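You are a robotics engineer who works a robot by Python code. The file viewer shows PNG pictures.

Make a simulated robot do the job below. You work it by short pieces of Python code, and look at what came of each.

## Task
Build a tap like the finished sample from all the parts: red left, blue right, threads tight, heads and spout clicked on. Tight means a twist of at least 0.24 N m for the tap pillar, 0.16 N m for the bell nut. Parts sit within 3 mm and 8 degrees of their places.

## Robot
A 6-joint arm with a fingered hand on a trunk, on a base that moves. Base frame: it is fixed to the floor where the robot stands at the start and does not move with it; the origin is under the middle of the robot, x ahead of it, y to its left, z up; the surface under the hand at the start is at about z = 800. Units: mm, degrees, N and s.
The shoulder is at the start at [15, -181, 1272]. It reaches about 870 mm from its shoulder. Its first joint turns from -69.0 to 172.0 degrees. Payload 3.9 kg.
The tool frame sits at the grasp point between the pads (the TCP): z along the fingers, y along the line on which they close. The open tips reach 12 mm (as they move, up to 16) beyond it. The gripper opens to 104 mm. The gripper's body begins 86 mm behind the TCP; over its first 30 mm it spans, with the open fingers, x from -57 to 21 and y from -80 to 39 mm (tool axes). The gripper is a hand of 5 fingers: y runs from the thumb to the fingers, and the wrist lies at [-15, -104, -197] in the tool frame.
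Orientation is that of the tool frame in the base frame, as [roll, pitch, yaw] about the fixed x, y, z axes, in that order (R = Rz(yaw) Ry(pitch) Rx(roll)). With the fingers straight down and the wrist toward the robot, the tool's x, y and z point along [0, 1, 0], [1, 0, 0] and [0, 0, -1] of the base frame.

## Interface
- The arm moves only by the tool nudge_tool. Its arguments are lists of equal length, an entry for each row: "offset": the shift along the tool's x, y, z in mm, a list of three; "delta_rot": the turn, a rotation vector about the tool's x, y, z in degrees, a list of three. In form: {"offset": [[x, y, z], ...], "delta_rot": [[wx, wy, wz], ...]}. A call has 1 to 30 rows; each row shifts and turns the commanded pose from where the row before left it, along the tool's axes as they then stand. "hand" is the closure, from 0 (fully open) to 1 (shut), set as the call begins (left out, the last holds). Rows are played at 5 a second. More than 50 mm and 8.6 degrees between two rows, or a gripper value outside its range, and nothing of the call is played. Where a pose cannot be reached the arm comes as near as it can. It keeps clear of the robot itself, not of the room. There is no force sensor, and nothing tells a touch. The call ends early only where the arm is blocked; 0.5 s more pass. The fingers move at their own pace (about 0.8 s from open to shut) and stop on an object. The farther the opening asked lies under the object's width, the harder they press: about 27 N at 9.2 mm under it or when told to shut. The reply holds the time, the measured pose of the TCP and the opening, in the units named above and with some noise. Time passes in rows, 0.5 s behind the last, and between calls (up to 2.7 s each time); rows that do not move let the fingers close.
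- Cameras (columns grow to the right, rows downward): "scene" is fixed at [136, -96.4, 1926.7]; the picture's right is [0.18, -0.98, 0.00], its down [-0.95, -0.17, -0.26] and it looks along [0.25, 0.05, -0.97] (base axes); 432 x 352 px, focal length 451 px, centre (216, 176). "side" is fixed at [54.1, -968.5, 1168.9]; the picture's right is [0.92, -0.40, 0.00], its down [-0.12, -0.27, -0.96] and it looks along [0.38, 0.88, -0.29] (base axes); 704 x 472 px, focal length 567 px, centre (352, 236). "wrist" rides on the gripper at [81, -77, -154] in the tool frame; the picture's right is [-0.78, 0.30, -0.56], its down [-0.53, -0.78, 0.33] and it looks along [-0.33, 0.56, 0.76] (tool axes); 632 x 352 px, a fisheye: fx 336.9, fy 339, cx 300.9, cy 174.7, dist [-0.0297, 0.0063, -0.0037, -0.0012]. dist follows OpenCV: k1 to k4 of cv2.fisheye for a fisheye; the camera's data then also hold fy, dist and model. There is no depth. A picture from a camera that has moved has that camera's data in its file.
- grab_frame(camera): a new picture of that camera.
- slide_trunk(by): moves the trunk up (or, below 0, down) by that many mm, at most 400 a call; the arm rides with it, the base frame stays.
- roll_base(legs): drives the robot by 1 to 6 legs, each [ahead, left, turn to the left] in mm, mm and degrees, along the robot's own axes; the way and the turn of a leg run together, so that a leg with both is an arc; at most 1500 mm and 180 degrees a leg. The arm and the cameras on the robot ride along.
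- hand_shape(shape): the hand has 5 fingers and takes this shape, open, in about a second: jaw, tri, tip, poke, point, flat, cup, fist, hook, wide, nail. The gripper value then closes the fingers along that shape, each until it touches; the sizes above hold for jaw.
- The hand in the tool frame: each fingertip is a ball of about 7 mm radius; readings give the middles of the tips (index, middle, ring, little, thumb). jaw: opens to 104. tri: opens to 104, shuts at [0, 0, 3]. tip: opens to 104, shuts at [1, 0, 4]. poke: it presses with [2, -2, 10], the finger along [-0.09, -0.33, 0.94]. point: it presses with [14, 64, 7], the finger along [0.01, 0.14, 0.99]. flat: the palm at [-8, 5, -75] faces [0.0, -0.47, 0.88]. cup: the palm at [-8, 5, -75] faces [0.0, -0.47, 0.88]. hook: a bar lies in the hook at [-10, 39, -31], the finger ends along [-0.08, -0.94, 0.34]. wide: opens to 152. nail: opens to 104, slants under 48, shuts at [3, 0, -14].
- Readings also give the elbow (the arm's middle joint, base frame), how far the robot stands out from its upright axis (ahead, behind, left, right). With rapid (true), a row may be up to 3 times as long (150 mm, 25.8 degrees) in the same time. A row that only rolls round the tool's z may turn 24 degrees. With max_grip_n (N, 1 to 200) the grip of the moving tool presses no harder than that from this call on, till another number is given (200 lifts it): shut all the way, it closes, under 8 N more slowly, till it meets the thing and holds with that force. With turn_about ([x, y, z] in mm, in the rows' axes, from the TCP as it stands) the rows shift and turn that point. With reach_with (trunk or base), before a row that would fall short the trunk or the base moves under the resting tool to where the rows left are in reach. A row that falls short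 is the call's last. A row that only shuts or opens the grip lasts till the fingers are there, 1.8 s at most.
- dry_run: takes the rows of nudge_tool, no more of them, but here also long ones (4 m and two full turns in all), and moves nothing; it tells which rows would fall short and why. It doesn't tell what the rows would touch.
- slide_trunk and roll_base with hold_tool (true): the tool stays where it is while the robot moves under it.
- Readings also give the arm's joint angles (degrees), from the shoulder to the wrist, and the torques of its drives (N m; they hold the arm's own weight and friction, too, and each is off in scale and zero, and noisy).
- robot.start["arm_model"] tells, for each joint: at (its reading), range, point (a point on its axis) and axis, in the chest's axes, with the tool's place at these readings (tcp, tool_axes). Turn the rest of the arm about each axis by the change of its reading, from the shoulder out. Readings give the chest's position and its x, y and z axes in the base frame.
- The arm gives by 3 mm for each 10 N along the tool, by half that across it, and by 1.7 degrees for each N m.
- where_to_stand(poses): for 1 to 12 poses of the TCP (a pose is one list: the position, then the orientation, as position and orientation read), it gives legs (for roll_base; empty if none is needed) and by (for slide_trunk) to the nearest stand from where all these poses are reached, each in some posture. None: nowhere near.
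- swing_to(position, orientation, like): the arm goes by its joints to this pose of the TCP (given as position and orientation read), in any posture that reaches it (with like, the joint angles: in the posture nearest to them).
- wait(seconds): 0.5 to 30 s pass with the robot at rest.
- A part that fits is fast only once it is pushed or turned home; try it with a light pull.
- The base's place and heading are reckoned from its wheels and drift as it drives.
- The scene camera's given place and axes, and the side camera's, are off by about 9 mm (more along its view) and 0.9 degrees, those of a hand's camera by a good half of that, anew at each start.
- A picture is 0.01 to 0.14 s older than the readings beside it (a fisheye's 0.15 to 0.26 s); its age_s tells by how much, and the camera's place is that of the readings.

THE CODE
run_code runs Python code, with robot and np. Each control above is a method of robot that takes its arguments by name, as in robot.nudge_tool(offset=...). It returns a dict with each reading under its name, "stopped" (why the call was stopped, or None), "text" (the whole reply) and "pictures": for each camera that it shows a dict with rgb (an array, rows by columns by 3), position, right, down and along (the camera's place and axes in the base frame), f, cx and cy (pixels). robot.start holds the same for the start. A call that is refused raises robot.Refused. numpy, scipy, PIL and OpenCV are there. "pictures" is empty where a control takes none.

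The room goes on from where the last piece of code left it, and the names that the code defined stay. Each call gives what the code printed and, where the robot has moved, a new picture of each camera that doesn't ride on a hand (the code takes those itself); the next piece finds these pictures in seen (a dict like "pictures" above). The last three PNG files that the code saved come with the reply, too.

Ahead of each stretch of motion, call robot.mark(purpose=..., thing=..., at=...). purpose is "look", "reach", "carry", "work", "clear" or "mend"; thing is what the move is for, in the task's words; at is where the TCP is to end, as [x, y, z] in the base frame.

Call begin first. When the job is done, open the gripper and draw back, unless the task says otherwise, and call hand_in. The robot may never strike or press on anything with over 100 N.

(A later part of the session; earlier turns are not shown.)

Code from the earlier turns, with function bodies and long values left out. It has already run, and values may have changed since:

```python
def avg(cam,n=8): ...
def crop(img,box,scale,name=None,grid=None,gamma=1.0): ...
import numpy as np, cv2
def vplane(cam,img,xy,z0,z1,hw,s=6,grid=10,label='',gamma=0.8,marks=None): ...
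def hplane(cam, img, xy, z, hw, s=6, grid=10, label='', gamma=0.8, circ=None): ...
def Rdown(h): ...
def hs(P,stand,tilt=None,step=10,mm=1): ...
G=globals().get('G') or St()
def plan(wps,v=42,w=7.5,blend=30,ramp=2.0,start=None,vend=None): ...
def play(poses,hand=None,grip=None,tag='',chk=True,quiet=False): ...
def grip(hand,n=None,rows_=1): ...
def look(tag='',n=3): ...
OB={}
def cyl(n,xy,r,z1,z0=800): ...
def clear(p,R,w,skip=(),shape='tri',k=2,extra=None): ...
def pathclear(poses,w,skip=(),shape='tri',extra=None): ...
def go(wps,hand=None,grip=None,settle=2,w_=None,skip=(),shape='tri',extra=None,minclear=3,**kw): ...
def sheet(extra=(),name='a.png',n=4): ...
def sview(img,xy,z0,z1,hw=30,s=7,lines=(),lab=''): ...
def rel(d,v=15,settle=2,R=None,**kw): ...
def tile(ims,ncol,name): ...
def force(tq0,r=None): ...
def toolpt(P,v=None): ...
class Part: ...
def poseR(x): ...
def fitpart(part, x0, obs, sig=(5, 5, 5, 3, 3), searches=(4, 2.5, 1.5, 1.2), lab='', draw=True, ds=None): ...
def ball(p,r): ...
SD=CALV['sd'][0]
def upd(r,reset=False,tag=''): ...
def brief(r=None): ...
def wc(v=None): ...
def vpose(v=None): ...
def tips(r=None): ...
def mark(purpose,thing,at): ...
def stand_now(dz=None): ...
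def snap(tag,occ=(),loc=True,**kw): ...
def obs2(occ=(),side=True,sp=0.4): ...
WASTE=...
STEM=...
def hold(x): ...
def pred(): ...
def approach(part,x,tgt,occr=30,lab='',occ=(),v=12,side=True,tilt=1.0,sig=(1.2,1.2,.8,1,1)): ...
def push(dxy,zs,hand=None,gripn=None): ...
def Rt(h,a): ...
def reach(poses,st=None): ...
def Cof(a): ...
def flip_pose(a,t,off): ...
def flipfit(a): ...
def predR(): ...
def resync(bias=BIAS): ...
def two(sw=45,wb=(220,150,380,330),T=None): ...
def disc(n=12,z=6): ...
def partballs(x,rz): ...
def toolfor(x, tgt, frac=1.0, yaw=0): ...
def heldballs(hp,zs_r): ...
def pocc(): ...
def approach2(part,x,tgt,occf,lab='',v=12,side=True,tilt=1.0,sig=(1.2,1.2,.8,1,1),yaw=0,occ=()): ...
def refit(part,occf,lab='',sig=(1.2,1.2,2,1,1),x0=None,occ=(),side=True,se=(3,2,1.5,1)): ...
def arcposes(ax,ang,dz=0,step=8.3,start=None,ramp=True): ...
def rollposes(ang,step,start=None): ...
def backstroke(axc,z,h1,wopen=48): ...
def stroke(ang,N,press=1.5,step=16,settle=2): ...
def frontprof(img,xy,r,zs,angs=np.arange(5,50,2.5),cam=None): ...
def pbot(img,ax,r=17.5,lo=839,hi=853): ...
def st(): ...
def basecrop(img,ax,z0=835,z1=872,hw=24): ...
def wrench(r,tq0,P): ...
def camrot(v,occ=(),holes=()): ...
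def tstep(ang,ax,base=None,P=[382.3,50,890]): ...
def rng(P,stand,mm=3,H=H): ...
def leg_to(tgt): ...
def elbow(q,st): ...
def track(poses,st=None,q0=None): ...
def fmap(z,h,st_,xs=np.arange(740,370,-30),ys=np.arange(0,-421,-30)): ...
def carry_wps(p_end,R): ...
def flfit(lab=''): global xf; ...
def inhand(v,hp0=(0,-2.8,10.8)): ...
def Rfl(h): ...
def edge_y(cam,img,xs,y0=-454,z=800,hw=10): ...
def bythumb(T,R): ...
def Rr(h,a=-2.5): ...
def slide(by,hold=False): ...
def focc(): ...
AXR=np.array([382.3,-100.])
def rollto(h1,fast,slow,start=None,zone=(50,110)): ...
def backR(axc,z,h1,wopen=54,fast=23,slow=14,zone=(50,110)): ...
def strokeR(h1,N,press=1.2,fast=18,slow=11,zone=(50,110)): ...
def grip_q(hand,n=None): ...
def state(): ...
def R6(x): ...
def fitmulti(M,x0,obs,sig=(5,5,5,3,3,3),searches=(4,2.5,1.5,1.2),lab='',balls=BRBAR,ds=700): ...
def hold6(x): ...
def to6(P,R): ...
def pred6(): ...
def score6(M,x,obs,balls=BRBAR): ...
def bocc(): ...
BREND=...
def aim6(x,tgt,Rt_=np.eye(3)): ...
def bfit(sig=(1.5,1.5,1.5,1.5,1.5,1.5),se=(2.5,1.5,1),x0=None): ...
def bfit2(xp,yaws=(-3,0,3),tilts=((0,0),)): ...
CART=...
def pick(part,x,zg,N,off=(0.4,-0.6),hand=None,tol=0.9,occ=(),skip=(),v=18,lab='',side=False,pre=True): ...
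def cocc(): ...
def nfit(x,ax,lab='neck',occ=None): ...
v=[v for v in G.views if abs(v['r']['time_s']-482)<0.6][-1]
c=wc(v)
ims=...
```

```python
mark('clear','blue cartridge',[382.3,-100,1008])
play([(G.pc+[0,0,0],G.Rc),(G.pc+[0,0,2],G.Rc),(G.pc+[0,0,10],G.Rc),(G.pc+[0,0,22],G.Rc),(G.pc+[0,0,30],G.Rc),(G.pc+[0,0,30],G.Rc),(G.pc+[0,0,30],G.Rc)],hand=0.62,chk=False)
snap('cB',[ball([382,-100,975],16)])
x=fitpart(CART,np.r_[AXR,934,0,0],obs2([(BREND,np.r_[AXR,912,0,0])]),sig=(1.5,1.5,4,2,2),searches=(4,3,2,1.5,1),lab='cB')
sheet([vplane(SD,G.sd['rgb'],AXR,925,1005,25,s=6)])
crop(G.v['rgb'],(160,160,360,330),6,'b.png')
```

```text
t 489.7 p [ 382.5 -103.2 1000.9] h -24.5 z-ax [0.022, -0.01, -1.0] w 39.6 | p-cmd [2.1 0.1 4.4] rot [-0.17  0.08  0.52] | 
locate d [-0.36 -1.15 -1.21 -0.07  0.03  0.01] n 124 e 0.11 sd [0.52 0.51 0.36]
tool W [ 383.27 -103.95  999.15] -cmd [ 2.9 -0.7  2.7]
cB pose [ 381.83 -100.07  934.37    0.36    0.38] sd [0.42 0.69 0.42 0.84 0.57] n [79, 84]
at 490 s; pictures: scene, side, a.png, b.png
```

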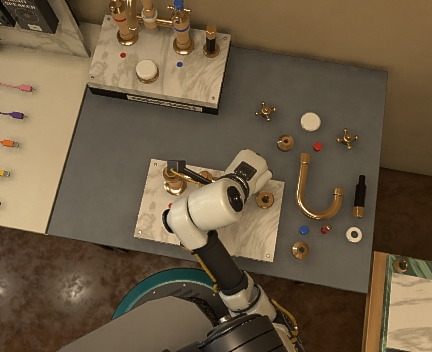

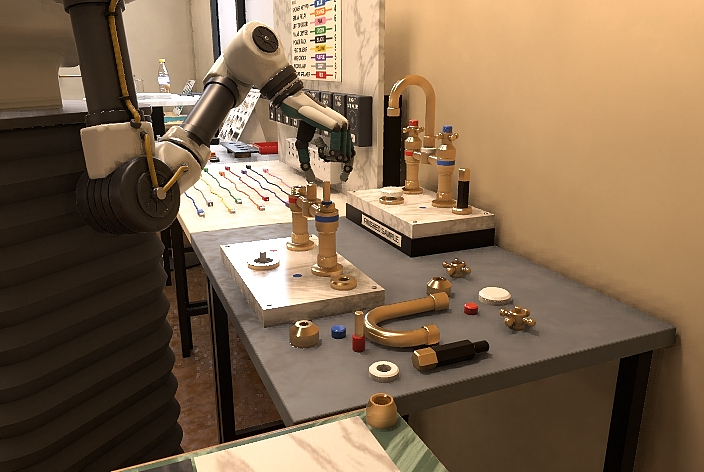

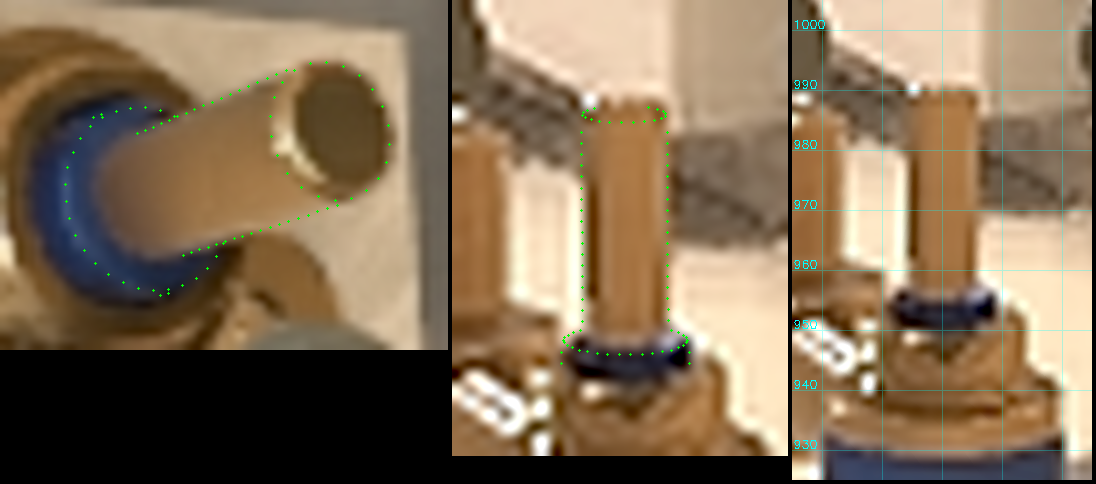

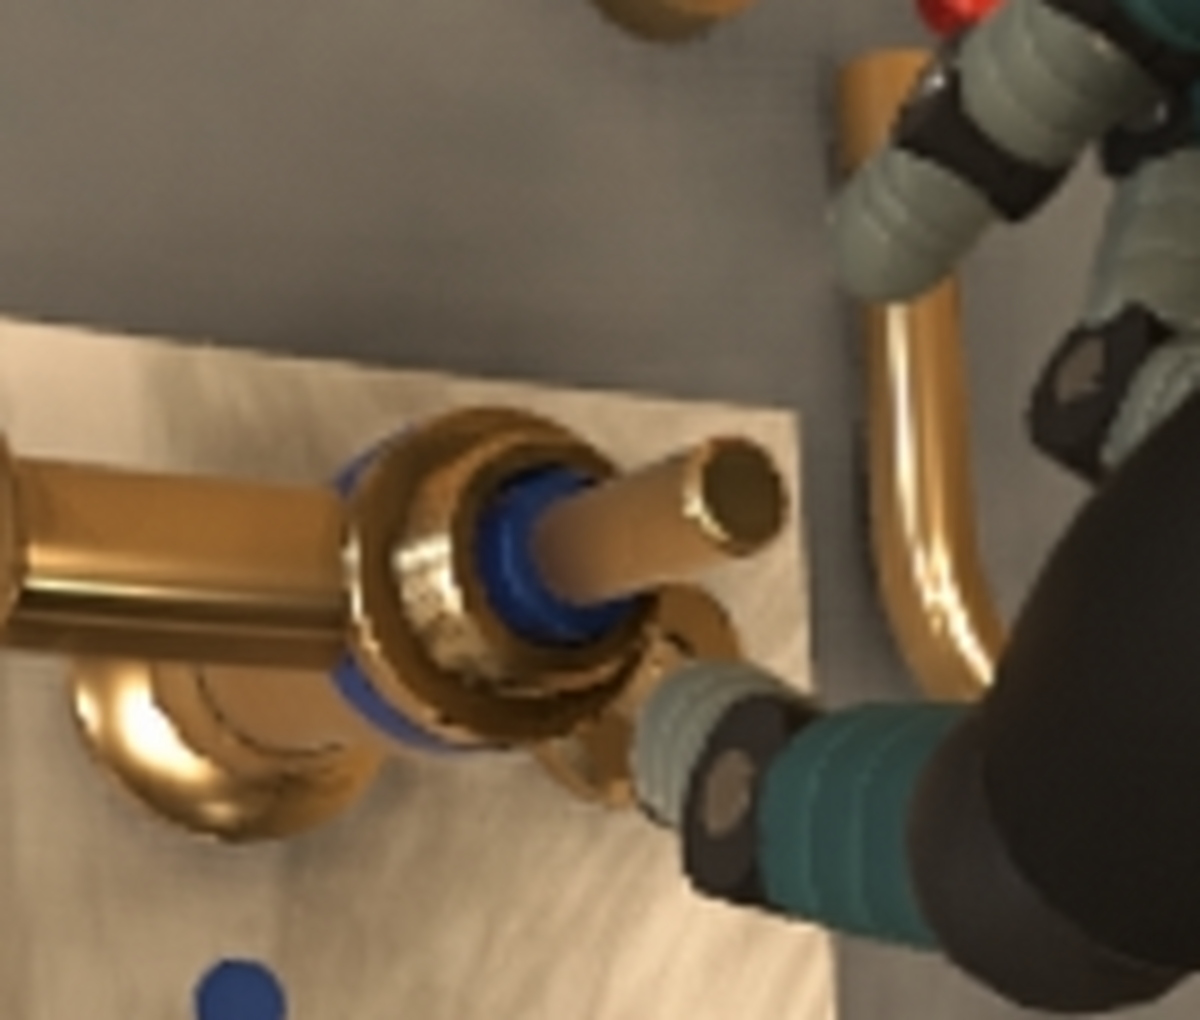

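```python
def pressmid(xy,ztop,depth,N=20,up=3.0,lift=4):
    # close the tips above a top and press on it
    d=toolpt(np.r_[xy,ztop])-[0.2,-0.3,10.4]; w=G.Rc@d; p=G.pc+w
    a=p+[0,0,up]; play([(np.r_[(G.pc[:2]+a[:2])/2,a[2]],G.Rc),(a,G.Rc),(a,G.Rc),(a,G.Rc)],hand=1.0,grip=N,chk=False)
    zs=list(np.linspace(0,up+depth,max(3,int((up+depth)/2.5)+1))[1:]); push([0,0],zs+[zs[-1]]*2); print(G.r['fingertips'][::4])
mark('work','blue cartridge',[382.3,-100,995])
pressmid([382,-100.2],988.9,5)
snap('cB',[ball([382,-100,975],16)])
x=fitpart(CART,np.r_[AXR,934,0,0],obs2([(BREND,np.r_[AXR,912,0,0])]),sig=(1.5,1.5,4,2,2),searches=(4,3,2,1.5,1),lab='cB')
sheet([vplane(SD,G.sd['rgb'],AXR,925,1015,25,s=6)])
```

```text
t 491.0 p [ 382.1  -98.1 1002.5] h -24.5 z-ax [0.022, -0.01, -1.0] w 5.4 | p-cmd [3.  1.6 2.8] rot [-0.17  0.08  0.52] | 
t 492.6 p [381.5 -97.9 999.2] h -24.6 z-ax [0.028, -0.009, -1.0] w 0.1 | p-cmd [2.4 1.8 7.5] rot [-0.12 -0.28  0.42] | 
force [0.6 0.  6.5] give [-0.6  0.2  4.7]
[[1.7, 4.1, 4.4], [-4.5, -2.4, 2.3]]
locate d [-0.71 -0.47 -0.51 -0.06  0.03 -0.01] n 115 e 0.19 sd [0.52 0.5  0.36]
tool W [381.94 -99.29 998.2 ] -cmd [2.8 0.4 6.6]
cB pose [ 382.1  -100.17  935.      0.28   -0.08] sd [0.49 0.77 0.5  1.36 0.84] n [46, 70]
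at 493 s; pictures: scene, side, a.png
```

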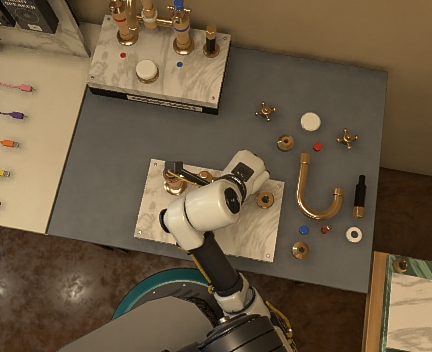

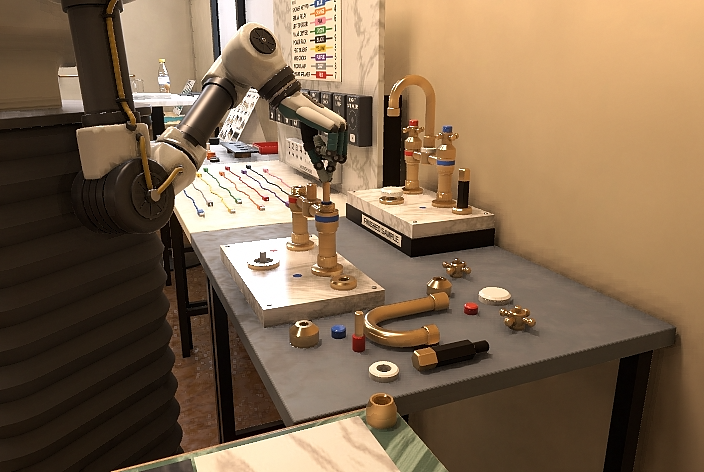

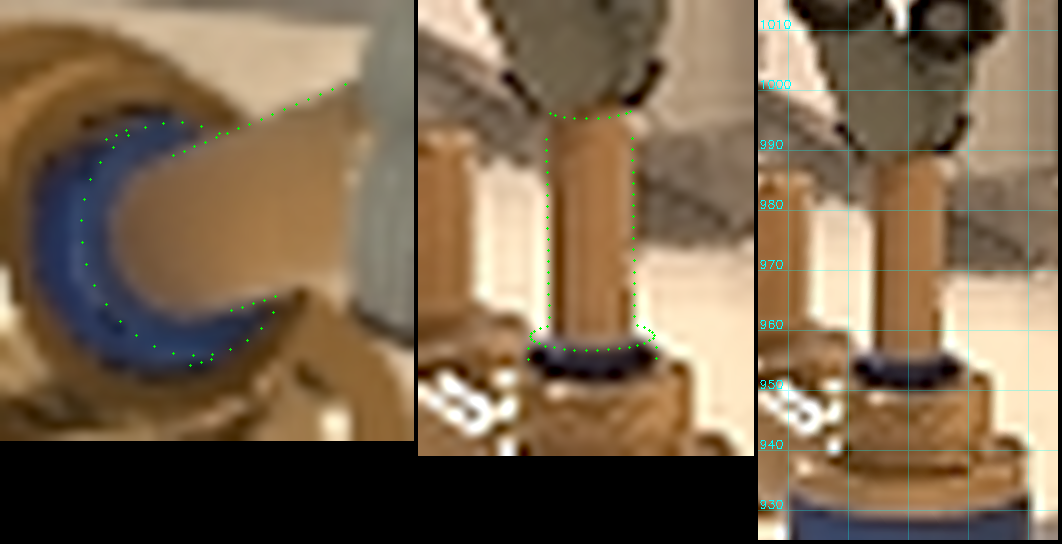

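```python
cyl('cartB.i',AXR,6,989,952)
print(stand_now())
T={'plug':[617.5,-261.7,812],'head1':[620.4,-141,822],'head2':[584,-359.9,822],'capR':[552.6,-289.3,812],'bell1':[545.7,-204.3,813],
'cartR':[338.5,-332,844],'bell2':[278.5,-279.8,813],'capB':[329.7,-282,812],'ring':[341.4,-406.1,811],'spray':[440,-410,816],'spout':[480,-260,815],
'P_waste':[287.3,-24.8,862],'P_L955':[382.3,50,955],'P_L1010':[382.3,50,1010],'P_R955':[382.3,-100,955],'P_R1010':[382.3,-100,1010],'P_C':[382.3,-25,990]}
stands={'D':stand_now(),'R':(-102,97,15,70),'B':(-104,241,15.75,70),'C':(-30,150,15,70),'R2':(-70,80,15,70)}
for n,p in T.items():
    print('%-8s'%n,' | '.join('%s %s'%(k,hs(p,s)) for k,s in stands.items()))
```

```text
(np.float64(-60.32782602106568), np.float64(-10.121500461273236), np.float64(38.22215060726791), 72.06185567010318)
plug     D [(-80, 50)] | R [] | B [] | C [(-40, 0)] | R2 []
head1    D [(-70, 70)] | R [] | B [] | C [(-60, 40)] | R2 [(-20, 20)]
head2    D [(-100, 50)] | R [] | B [] | C [(-40, -20)] | R2 []
capR     D [(-120, 80)] | R [(-40, 0)] | B [] | C [(-80, 30)] | R2 [(-70, 30)]
bell1    D [(-120, 110)] | R [(-60, 30)] | B [] | C [(-100, 60)] | R2 [(-80, 50)]
cartR    D [(-180, -150), (-110, -50)] | R [(-130, 150)] | B [(-140, 40)] | C [(-140, -40), (70, 140)] | R2 [(-120, 10), (50, 130)]
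bell2    D [(-180, -150), (-110, -20), (160, 170)] | R [(-120, 140)] | B [(-160, -20), (30, 80)] | C [(-130, -10), (80, 170)] | R2 [(-120, 150)]
capB     D [(-180, -150), (-110, 0), (130, 170)] | R [(-140, 150)] | B [(-150, 50)] | C [(-130, 0), (50, 150)] | R2 [(-120, 140)]
ring     D [(-180, -160), (-110, -60), (120, 170)] | R [(-150, 60)] | B [(-100, -10)] | C [(-160, -30), (20, 60)] | R2 [(-160, 90)]
spray    D [(-140, -30), (70, 110)] | R [(-90, 20)] | B [] | C [(-120, 30)] | R2 [(-110, 40)]
spout    D [(-180, -180), (-120, 170)] | R [(-90, 50)] | B [(-70, 10)] | C [(-130, 70)] | R2 [(-110, 70)]
P_waste  D [(50, 150)] | R [(30, 120)] | B [(-100, 130)] | C [(20, 130)] | R2 [(40, 120)]
P_L955   D [(40, 130)] | R [(40, 100)] | B [(-80, 110)] | C [(30, 100)] | R2 [(60, 100)]
P_L1010  D [(40, 130)] | R [(40, 90)] | B [(-70, 110)] | C [(30, 100)] | R2 [(60, 80)]
P_R955   D [(-50, 20), (130, 160)] | R [(-80, 110)] | B [(-80, -10), (70, 110)] | C [(-80, 10), (90, 120)] | R2 [(-30, 110)]
P_R1010  D [(-30, -10), (150, 160)] | R [(-70, 110)] | B [(-60, -30), (90, 110)] | C [(-60, -10), (100, 120)] | R2 [(-30, 110)]
P_C      D [(10, 140)] | R [(0, 100)] | B [(-70, 20), (60, 110)] | C [(-10, 120)] | R2 [(20, 100)]
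at 493 s; pictures: none, as the robot has not moved
```

```python
sd=avg('side',12)
a=vplane(SD,sd['rgb'],[617.5,-261.7],790,825,34,s=12,grid=5)
b=vplane(SD,sd['rgb'],[647.3,175.2],865,915,40,s=10,grid=5)
v=G.views[-9]; print(v['tag'],v['r']['time_s'])
v=[v for v in G.views if abs(v['r']['time_s']-470.7)<0.3][-1]
tile([a,b],1,'a.png'); crop(v['rgb'],(0,0,632,352),2,'b.png')
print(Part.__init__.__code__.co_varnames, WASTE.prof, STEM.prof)
```

```text
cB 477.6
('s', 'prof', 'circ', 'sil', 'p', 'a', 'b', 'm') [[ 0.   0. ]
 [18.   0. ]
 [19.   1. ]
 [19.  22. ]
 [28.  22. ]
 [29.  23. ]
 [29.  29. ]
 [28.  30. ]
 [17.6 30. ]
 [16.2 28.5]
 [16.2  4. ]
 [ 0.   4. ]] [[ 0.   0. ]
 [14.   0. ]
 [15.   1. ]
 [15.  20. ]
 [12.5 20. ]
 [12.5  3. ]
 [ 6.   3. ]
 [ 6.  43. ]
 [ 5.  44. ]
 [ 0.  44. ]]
at 493 s; pictures: a.png, b.png
```

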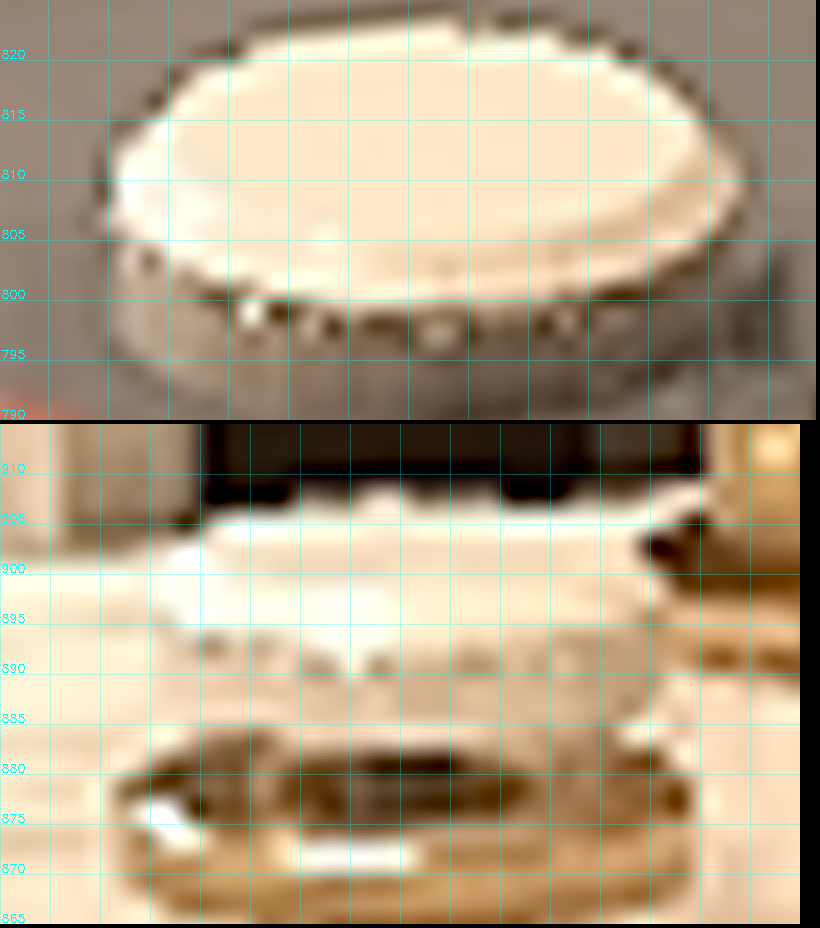

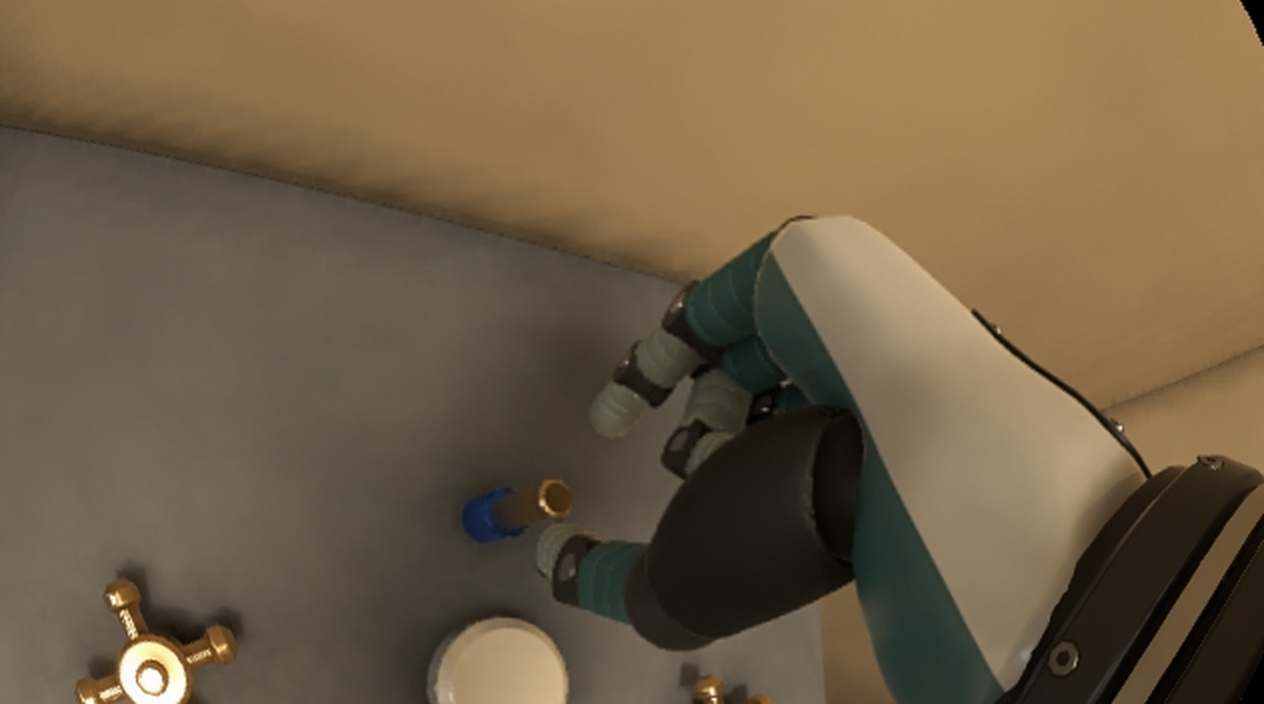

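```python
PLUG=Part([(0,0),(25.3,0),(26,0.7),(26,9),(22.5,12),(0,12)],circ=[(25.8,0.3),(26,9),(22.5,12)],sil=[((26,1),(26,8.5))])
def shape(s):
    r=robot.hand_shape(shape=s); G.shape=s; upd(r,tag='shape'); G.hand=0.0; brief()
mark('clear','blue cartridge',[400,-100,1020])
go([(G.pc+[0,0,14],G.Rc),([405,-100,1018],Rdown(-22))],shape='tip',settle=0,minclear=-10,blend=8)
shape('tri')
mark('reach','plug',[617.5,-261.7,812])
wps=[([470,-98,1012],Rdown(-22)),([560,-115,990],Rdown(-20)),([610,-200,930],Rr(-20,-1)),([616,-262,860],Rr(-20,-1.2)),([616,-263,842],Rr(-20,-1.2))]
P=plan(wps); print(track(P).round(0)[:,[1,7]].T)
go(wps,hand=0.36,skip=('plug',),settle=3,blend=35)
snap('plug',loc=False)
xpl=fitpart(PLUG,np.r_[617.5,-261.7,800,0,0],obs2((),False),sig=(5,5,.6,.2,.2),searches=(5,3,2,1.5,1),lab='plug'); sheet(); print(G.r['fingertips'])
```

```text
clear [(-6.6, 'cartB.i'), (30.0, 'brB.n'), (44.0, 'brB')] 3
t 493.7 p [ 406.6  -99.2 1023.1] h -21.7 z-ax [0.004, -0.004, -1.0] w 0.1 | p-cmd [1.6 0.8 5.1] rot [-0.2  -0.24  0.32] | 
t 495.1 p [ 406.9  -99.5 1022.8] h -21.7 z-ax [0.004, -0.004, -1.0] w 97.0 | p-cmd [1.9 0.5 4.8] rot [-0.2  -0.24  0.32] | 
[[17. 22. 26. 31. 34. 38. 42. 44. 45. 45. 44. 42.]
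 [ 4.  6.  9. 14. 20. 27. 33. 31. 30. 30. 31. 33.]]
clear [(17.9, 'cartB.i'), (27.1, 'bell1'), (29.6, 'table')] 12
t 499.1 p [ 618.6 -263.2  847.7] h -19.8 z-ax [0.019, -0.005, -1.0] w 67.0 | p-cmd [ 2.6 -0.2  5.7] rot [0.13 0.06 0.22] | 
tool W [ 618.05 -262.94  847.56] -cmd [2.  0.1 5.6]
plug pose [ 617.97 -262.87  800.74   -0.03   -0.01] sd [0.19 0.27 0.48 0.19 0.2 ] n [186]
[[9.7, 39.5, 3.8], [-9.0, 39.7, 3.9], [-25.3, -7.2, -56.2], [-36.3, -8.3, -61.6], [-0.8, -40.9, 3.2]]
at 499 s; pictures: scene, side, a.png
```

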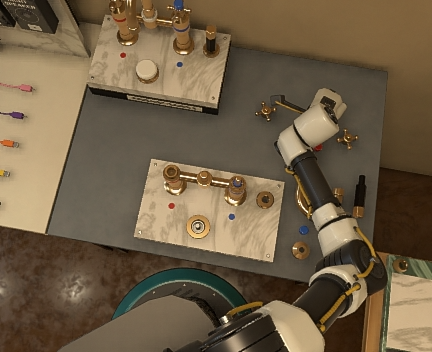

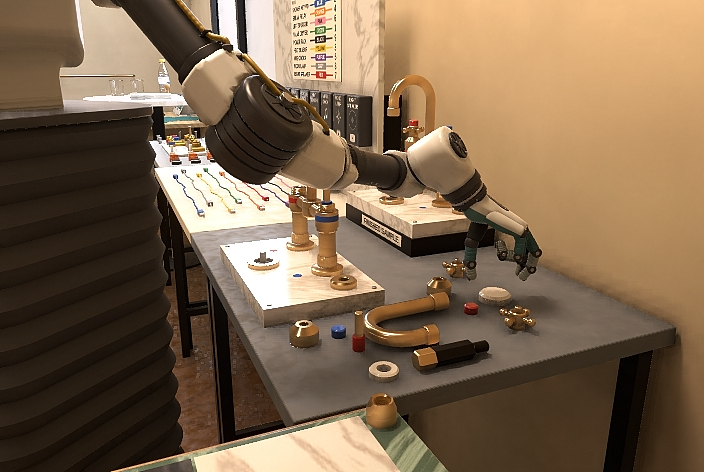

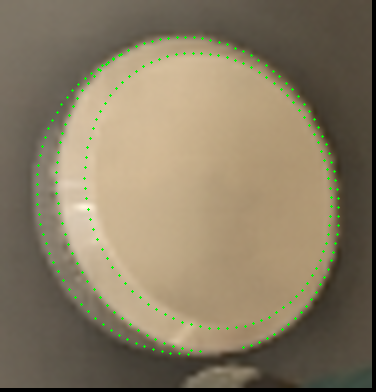

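```python
G.tq0=np.array(G.r['joint torques'])
tgt=np.r_[xpl[:2],810.9]; p,R=vpose(); pc=tgt-(p-G.pc)+Rdown(-20)@[0,1.5,0]
go([(pc+[0,0,12],Rr(-20,-0.6)),(pc,Rr(-20,-0.6))],hand=0.42,skip=('plug','table'),v=18,blend=6,settle=3,minclear=0)
snap('plug',loc=False)
xpl=fitpart(PLUG,xpl,obs2((),False),sig=(3,3,1.5,.2,.2),searches=(3,2,1.5,1),lab='plug'); sheet([vplane(SD,G.sd['rgb'],xpl[:2],790,840,50,s=6)]); print(G.r['fingertips'],toolpt(xpl[:3]).round(2),force(G.tq0).round(1))
```

```text
clear [(23.4, 'head2'), (24.2, 'bell1'), (28.5, 'capR')] 5
t 500.7 p [ 618.2 -263.4  812.2] h -19.7 z-ax [0.005, -0.006, -1.0] w 60.9 | p-cmd [0.9 0.  6.8] rot [-0.12  0.26  0.32] | 
tool W [ 618.97 -262.99  811.8 ] -cmd [1.6 0.5 6.5]
plug pose [ 617.88 -260.89  802.61   -0.04   -0.02] sd [0.16 0.29 0.44 0.19 0.19] n [204]
[[8.1, 37.2, 4.1], [-9.2, 37.2, 4.7], [-25.1, -6.0, -54.7], [-36.7, -7.9, -61.3], [0.4, -37.1, 3.1]] [ 1.62 -1.82  9.18] [ 2.3 -1.2 -2.4]
at 501 s; pictures: scene, side, a.png
```

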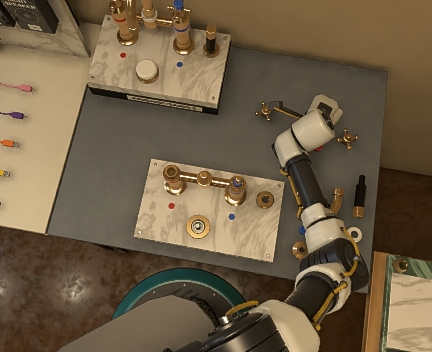

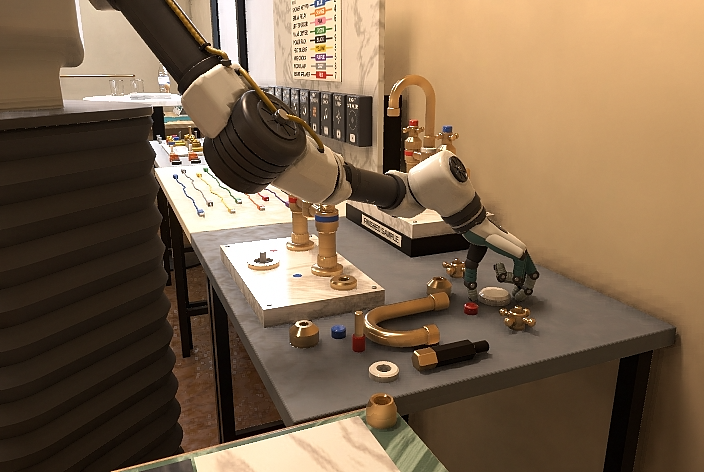

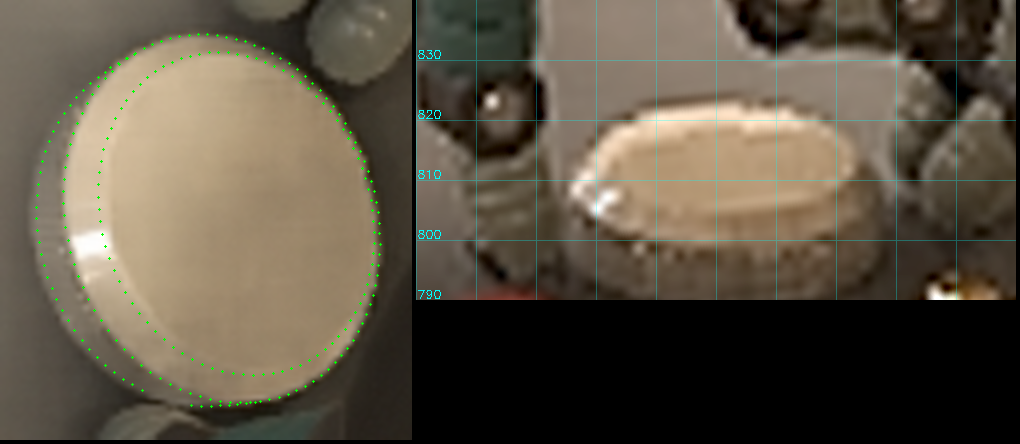

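```python
PLUG=Part([(0,0),(25.5,0),(26.2,0.7),(26.2,9),(21.2,12),(0,12)],circ=[(26.0,0.3),(26.2,9),(21.2,12)],sil=[((26.2,1),(26.2,8.5))])
p=G.pc+G.Rc@[0.6,-1,1.2]
play([(p,G.Rc),(p,G.Rc)],chk=False,quiet=True)
grip(1.0,10)
snap('plug',loc=False)
xpl=fitpart(PLUG,xpl-[0,0,1.5,0,0],obs2((),False),sig=(3,3,1.5,2,2),searches=(3,2,1.5,1),lab='plug'); hold(xpl); sheet([vplane(SD,G.sd['rgb'],xpl[:2],790,840,50,s=6)]); print(G.r['fingertips'],force(G.tq0).round(1)); print(((tips()[[0,1,4]]-xpl[:3])@poseR(xpl)).round(1))
```

```text
t 502.8 p [ 618.9 -261.9  811.2] h -19.7 z-ax [0.005, -0.006, -1.0] w 45.2 | p-cmd [2.3 0.6 7. ] rot [-0.12  0.26  0.32] | 
tool W [ 618.66 -262.07  811.29] -cmd [2.1 0.5 7.2]
plug pose [ 614.64 -260.04  801.52    0.57    0.6 ] sd [0.45 0.67 1.01 0.77 0.89] n [140]
in hand [ 0.57 -4.53  9.74] [-0.01  0.02 -1.  ]
[[9.6, 26.7, 3.2], [-8.8, 25.4, 4.3], [-23.4, -6.6, -57.1], [-35.6, -7.8, -62.7], [-0.3, -35.1, 3.1]] [ 1.1 -0.7  0.7]
[[ 32.3  -1.9   7.1]
 [ 24.9 -18.8   6.1]
 [-29.2   9.6   6.1]]
at 503 s; pictures: scene, side, a.png
```

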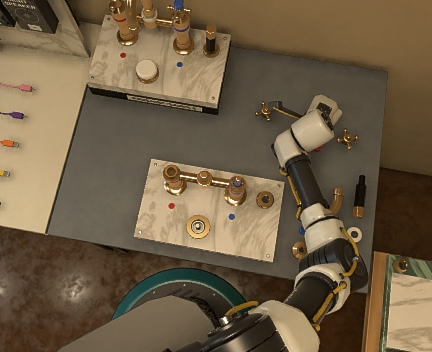

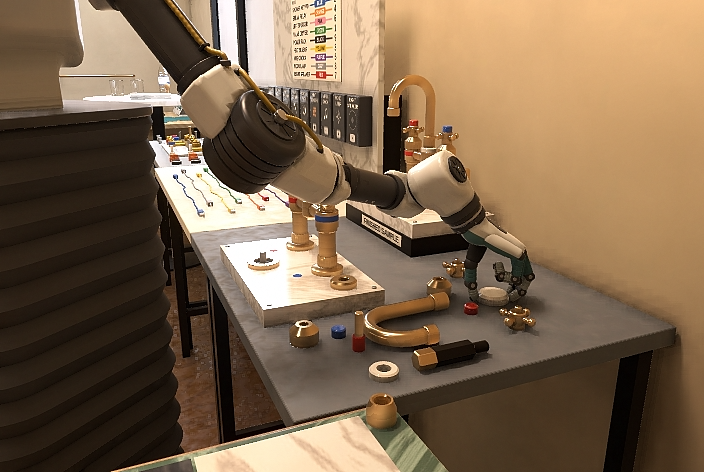

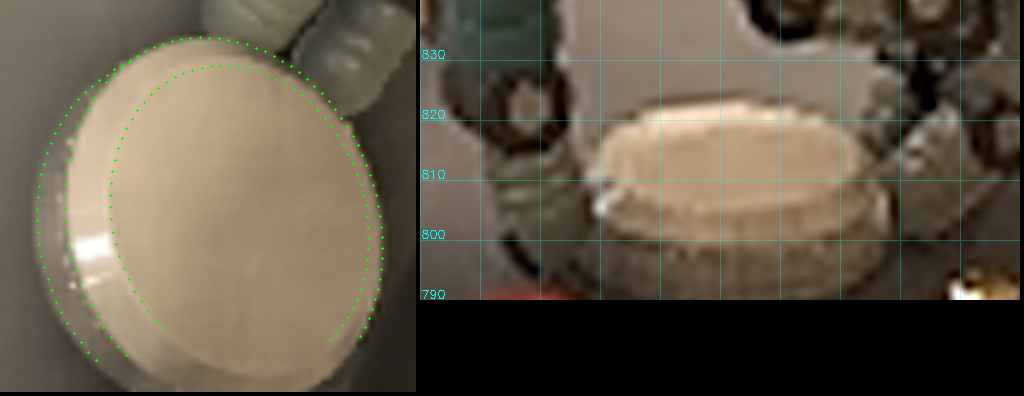

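```python
OB.pop('plug')
mark('carry','plug',[287.3,-24.8,861])
play([(G.pc+[0,0,z],G.Rc) for z in (3,10,20,30,36,36,36)],chk=False)
snap('plug',loc=False)
xpl=fitpart(PLUG,pred(),obs2((),False),sig=(2,2,1.5,2,2),searches=(3,2,1.5,1),lab='plug'); hold(xpl); sheet([vplane(SD,G.sd['rgb'],xpl[:2],820,870,50,s=6)]); print(G.r['fingertips']); print(((tips()[[0,1,4]]-xpl[:3])@poseR(xpl)).round(1))
for hh in (60,75,90,110):
    print(hh,clear([287.3,-24.8,861],Rdown(hh),45,('waste','waste.pin'),'tri',3),reach([([287.3,-24.8,z],Rdown(hh)) for z in (860,900,1000)])[0])
```

```text
t 504.3 p [ 617.3 -260.3  844. ] h -19.8 z-ax [0.005, -0.006, -1.0] w 43.2 | p-cmd [0.7 2.2 3.8] rot [-0.12  0.26  0.22] | 
tool W [ 619.35 -260.92  843.03] -cmd [2.7 1.6 2.9]
plug pose [ 614.93 -258.3   834.81    0.48    1.01] sd [0.4  0.59 0.9  0.72 0.87] n [157]
in hand [ 0.99 -5.11  8.18] [-0.    0.03 -1.  ]
[[9.2, 25.4, 3.7], [-8.8, 25.4, 4.3], [-25.7, -4.9, -65.4], [-37.2, -6.0, -70.0], [-0.3, -33.9, 2.8]]
[[ 31.4  -2.5   5.3]
 [ 25.3 -19.5   4.7]
 [-27.7   8.6   4.6]]
60 [(13.8, 'brC'), (19.5, 'plate'), (22.1, 'brC.p')] [ 10.   6. -20.]
75 [(19.5, 'brC'), (19.5, 'plate'), (24.6, 'bridge.bar')] [ 13.   7. -20.]
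90 [(19.5, 'plate'), (24.7, 'brC'), (27.8, 'brC.p')] [ 15.   9. -20.]
110 [(19.5, 'plate'), (19.6, 'cartB.i'), (20.5, 'brC.p')] [ 19.  13. -20.]
at 504 s; pictures: scene, side, a.png
```

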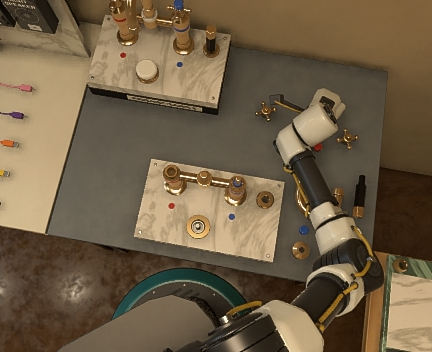

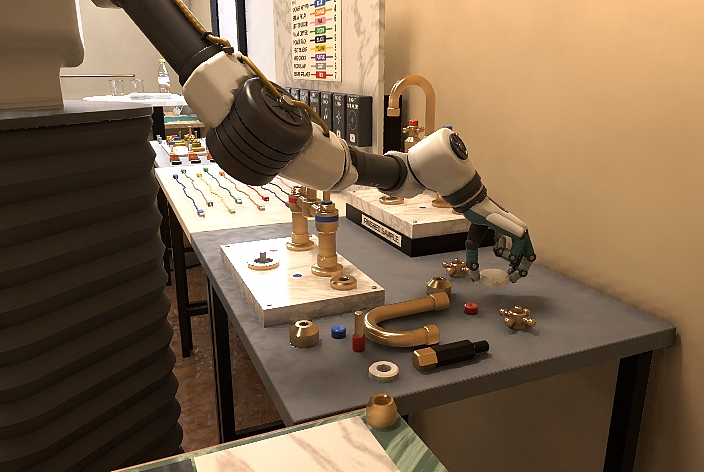

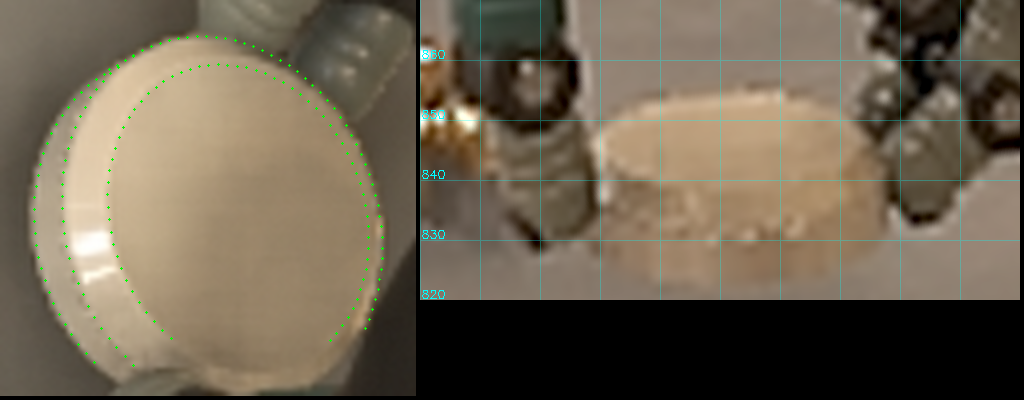

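```python
G.hp=np.array([0.0,-4.3,10.3])
def tryp(wps,w,skip=(),shape=None,**kw):
    P=plan(wps,**kw); t=track(P); print(len(P),'q2',t[:,1].round(0),'\nmargin',t[:,7].round(0),'err',t[:,6].max().round(1)); print(pathclear(P,w,skip,shape or G.shape)); return P
wps=[([600,-215,900],Rdown(-10)),([540,-90,950],Rdown(20)),([470,60,960],Rdown(55)),([385,125,945],Rdown(75)),([295,85,915],Rdown(85)),([287,-5,895],Rdown(90)),([287,-20,876],Rdown(90))]
P=tryp(wps,45,('waste','waste.pin'),blend=40)
wps=[([600,-215,900],Rdown(-10)),([540,-90,960],Rdown(20)),([450,20,995],Rdown(60)),([370,50,990],Rdown(80)),([305,35,950],Rdown(88)),([287,-15,895],Rdown(90)),([287,-20,876],Rdown(90))]
P=tryp(wps,45,('waste','waste.pin'),blend=30)
```

```text
20 q2 [43. 46. 48. 49. 48. 46. 43. 38. 32. 26. 20. 14.  8.  2. -1. -2.  6. 19. 28. 29.] 
margin [32. 29. 27. 26. 27. 29. 32. 30. 29. 29. 28. 22. 15.  9.  5.  2.  8. 11. 11. 13.] err 0.0
[(2.4, 'brR.n'), (3.0, 'brR'), (18.4, 'pil1.s')]
20 q2 [43. 46. 48. 49. 49. 48. 46. 45. 44. 41. 39. 35. 32. 28. 24. 21. 21. 27. 30. 29.] 
margin [32. 29. 27. 26. 26. 27. 29. 28. 25. 23. 21. 19. 17. 14. 11.  8.  7.  8. 11. 13.] err 0.0
[(17.8, 'brR.n'), (23.6, 'brC.p'), (24.3, 'brR')]
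at 504 s; pictures: none, as the robot has not moved
```

```python
hp=Rdown(90)@G.hp
wps=[([600,-215,900],Rdown(-10)),([540,-90,960],Rdown(20)),([450,20,995],Rdown(60)),([370,50,990],Rdown(80)),([305,35,950],Rdown(88)),([287,-15,895],Rr(90,-1)),([287.3-hp[0],-24.8-hp[1],873],Rr(90,-1.2))]
go(wps,skip=('waste','waste.pin'),settle=3,blend=30)
def plocc(): return [ball(pred()[:3]+[0,0,6],30)]
xpl=refit(PLUG,plocc,'plug',sig=(2,2,2,2,2)); sheet([vplane(SD,G.sd['rgb'],[287.3,-24.8],825,890,45,s=6)]); print(G.r['elbow'] if 'elbow' in G.r else G.r.keys())
```

```text
clear [(17.6, 'brR.n'), (24.4, 'brR'), (24.5, 'brC.p')] 20
t 509.7 p [288.9 -21.4 876.9] h 90.4 z-ax [-0.0, 0.019, -1.0] w 43.1 | p-cmd [ 1.6 -0.9  3.9] rot [-0.1  -0.    0.42] | 
locate d [-1.96  0.65  0.53  0.04  0.03 -0.06] n 78 e 0.10 sd [0.37 1.01 0.93]
tool W [286.6  -20.91 876.3 ] -cmd [-0.7 -0.4  3.3]
pred [286.62 -25.02 865.92  -0.48   0.2 ]
plug pose [286.04 -25.07 866.3    2.14   2.61] sd [0.22 0.28 0.37 0.73 0.62] n [166, 165]
in hand [ 0.58 -4.35  9.92] [-0.04 -0.02 -1.  ]
[79.2, -361.5, 1090.7]
at 510 s; pictures: scene, side, a.png
```

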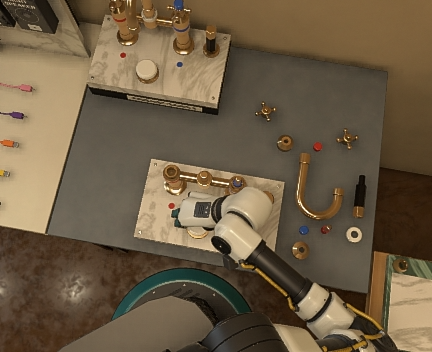

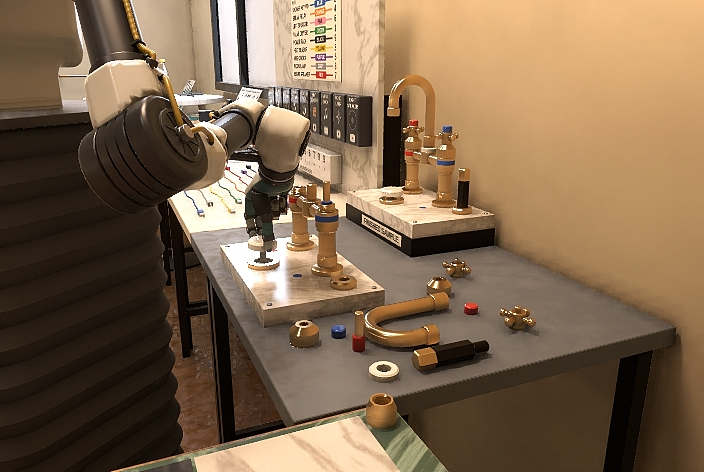

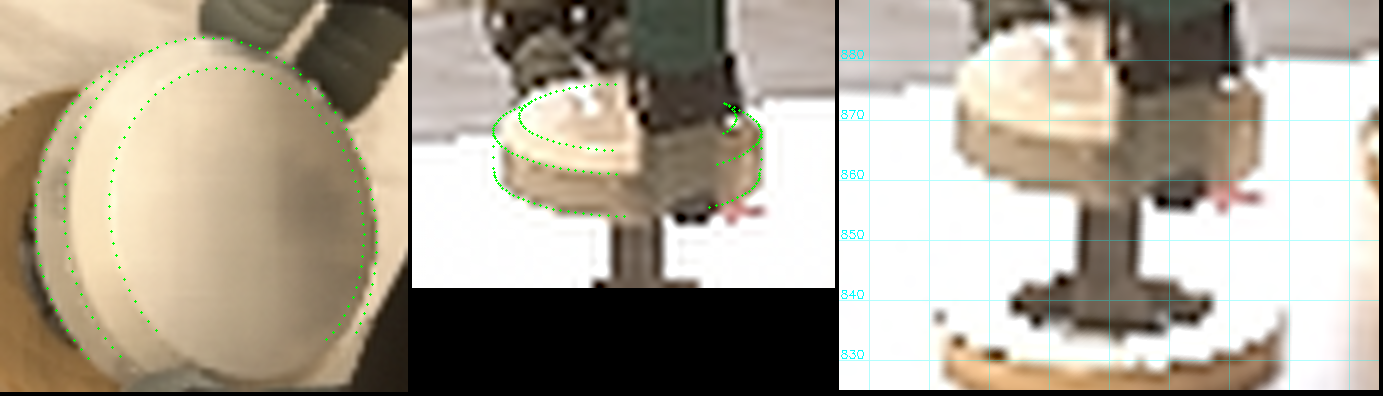

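```python
xw=fitpart(WASTE,np.r_[287.3,-24.8,808,0,0],obs2([(PLUG,xpl)],False),sig=(2,2,.3,.1,.1),searches=(3,2,1.5,1),lab='waste')
x2=fitpart(PLUG,pred()*[1,1,1,0,0],obs2((),False),sig=(2,2,.3,1,1),searches=(3,2,1.5,1),lab='plug w')
sheet(); crop(G.v['rgb'],(0,0,632,352),2,'b.png'); print(tips()[[0,1,4]].round(1), G.r['fingertips'])
```

```text
waste pose [287.21 -23.98 808.01   0.     0.  ] sd [0.17 0.21 0.3  0.1  0.1 ] n [108]
plug w pose [286.09 -25.17 866.34   0.36   0.62] sd [0.19 0.25 0.29 0.73 0.68] n [158]
[[277.3   4.5 873.1]
 [295.4   4.2 873.6]
 [287.9 -55.4 872.8]] [[9.2, 25.4, 3.7], [-8.9, 25.0, 3.2], [-24.7, -4.3, -65.7], [-37.1, -5.2, -70.1], [-1.1, -34.6, 2.8]]
at 510 s; pictures: a.png, b.png
```

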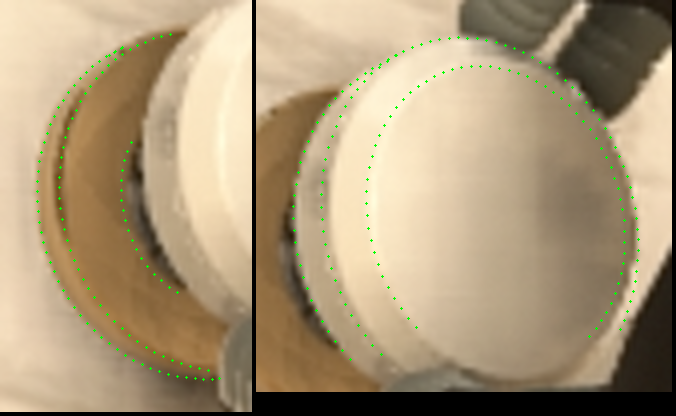

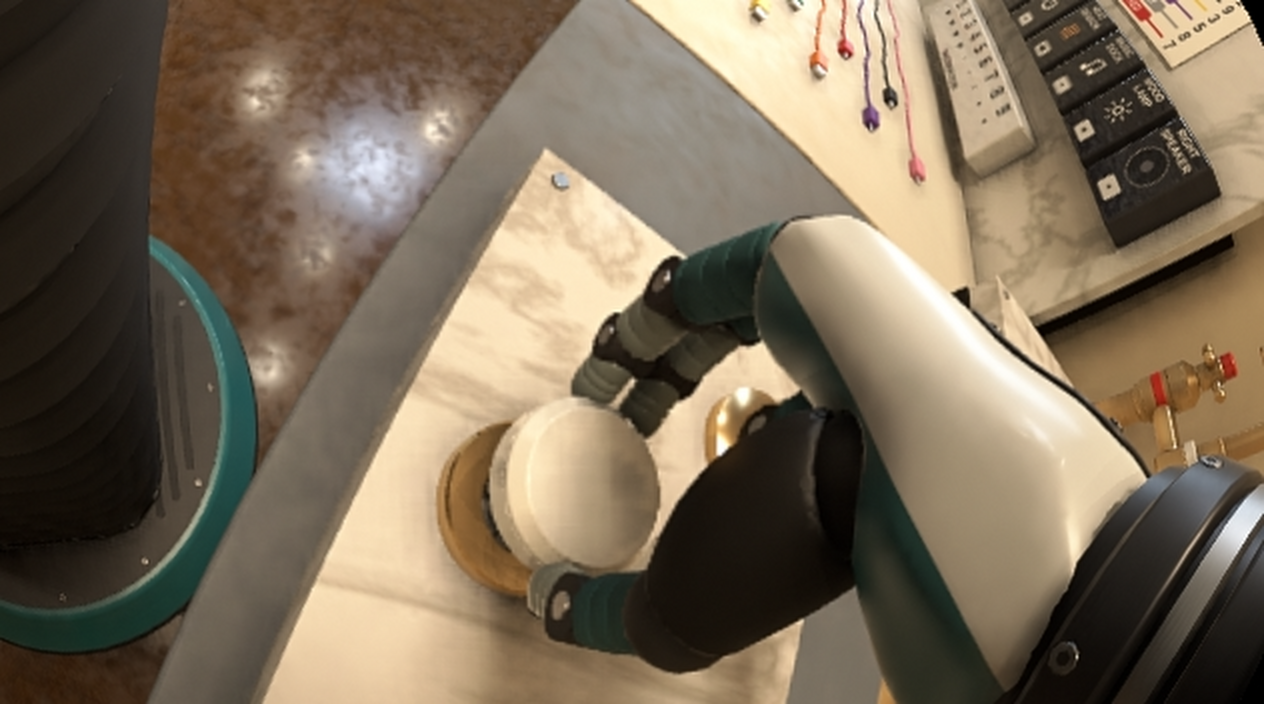

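```python
hold(x2)
rel(np.array([0.7,0.9,-8.3]),v=10,settle=3)
snap('plug',plocc())
x2=fitpart(PLUG,pred(),obs2((),False),sig=(2,2,.3,1,1),searches=(3,2,1.5,1),lab='plug w')
xw=fitpart(WASTE,np.r_[287.3,-24.8,808,0,0],obs2([(PLUG,x2)],False),sig=(2,2,.3,.1,.1),searches=(3,2,1.5,1),lab='waste')
sheet([vplane(SD,G.sd['rgb'],[287.3,-24.8],825,890,45,s=8,grid=5)],n=2)
```

```text
in hand [ 0.53 -4.44  9.88] [-0.01  0.01 -1.  ]
t 510.9 p [289.1 -20.6 867.2] h 90.4 z-ax [-0.0, 0.019, -1.0] w 43.1 | p-cmd [ 1.1 -1.   2.5] rot [-0.1  -0.    0.42] | 
locate d [-1.01 -0.38 -0.63 -0.01  0.02 -0.06] n 77 e 0.10 sd [0.36 1.01 0.91]
tool W [288.35 -20.22 867.06] -cmd [ 0.3 -0.6  2.4]
plug w pose [287.8  -24.53 857.15   0.58   1.28] sd [0.19 0.24 0.29 0.73 0.64] n [158]
waste pose [287.15 -24.12 808.01  -0.01   0.  ] sd [0.19 0.21 0.3  0.1  0.1 ] n [102]
at 511 s; pictures: scene, side, a.png
```

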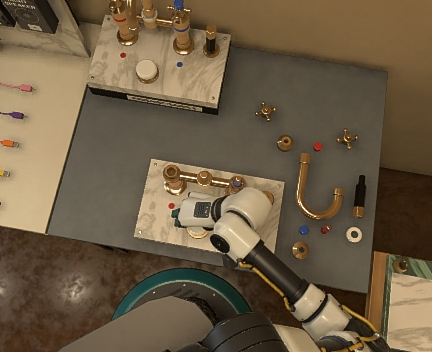

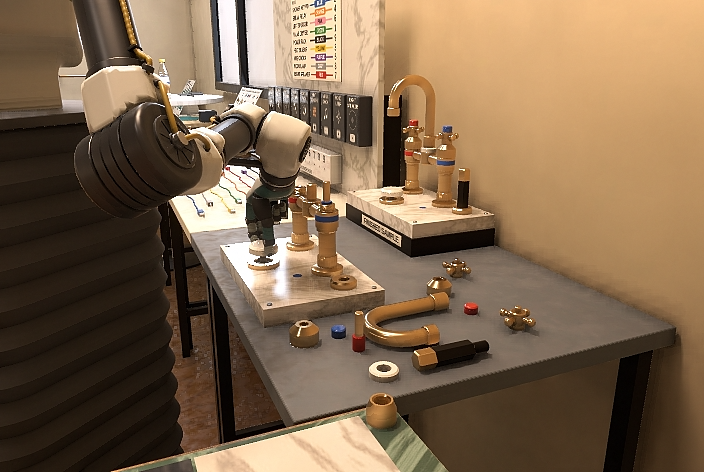

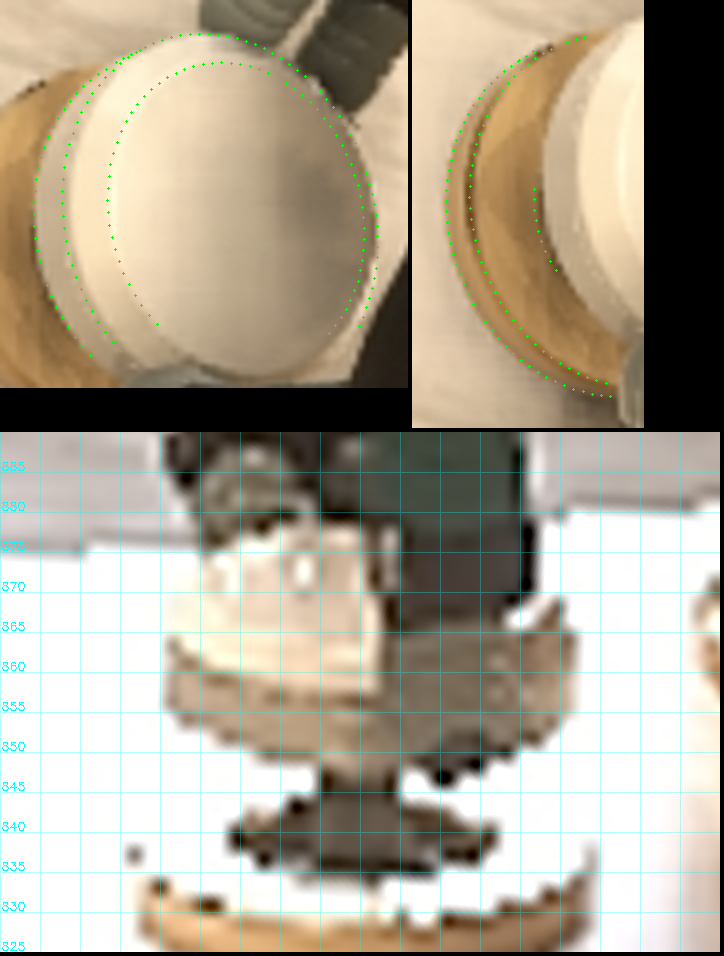

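```python
hold(x2)
push([-1.0,0.3],[0,1.5,3,4.5,6,7,7,7])
snap('plug',plocc())
x2=fitpart(PLUG,pred(),obs2((),False),sig=(2,2,1.5,2,2),searches=(3,2,1.5,1),lab='plug w'); print(G.r['fingertips'][::4])
sheet([vplane(SD,G.sd['rgb'],[287.3,-24.8],825,890,45,s=8,grid=5)],n=2)
```

```text
in hand [ 0.56 -4.5   9.83] [-0.02  0.01 -1.  ]
t 512.6 p [287.7 -19.4 862.1] h 90.4 z-ax [-0.0, 0.019, -1.0] w 43.2 | p-cmd [ 0.7 -0.1  4.4] rot [-0.1  -0.    0.42] | 
force [-0. -1.  1.] give [-0.4  0.9  1.9]
locate d [-2.1   0.15  0.56  0.02  0.03 -0.06] n 83 e 0.12 sd [0.33 0.56 0.56]
tool W [286.93 -19.94 861.26] -cmd [-0.1 -0.6  3.6]
plug w pose [286.09 -24.51 851.66   1.35   1.43] sd [0.4  0.54 0.88 0.97 0.86] n [157]
[[8.0, 25.8, 4.1], [0.1, -34.0, 2.7]]
at 513 s; pictures: scene, side, a.png
```

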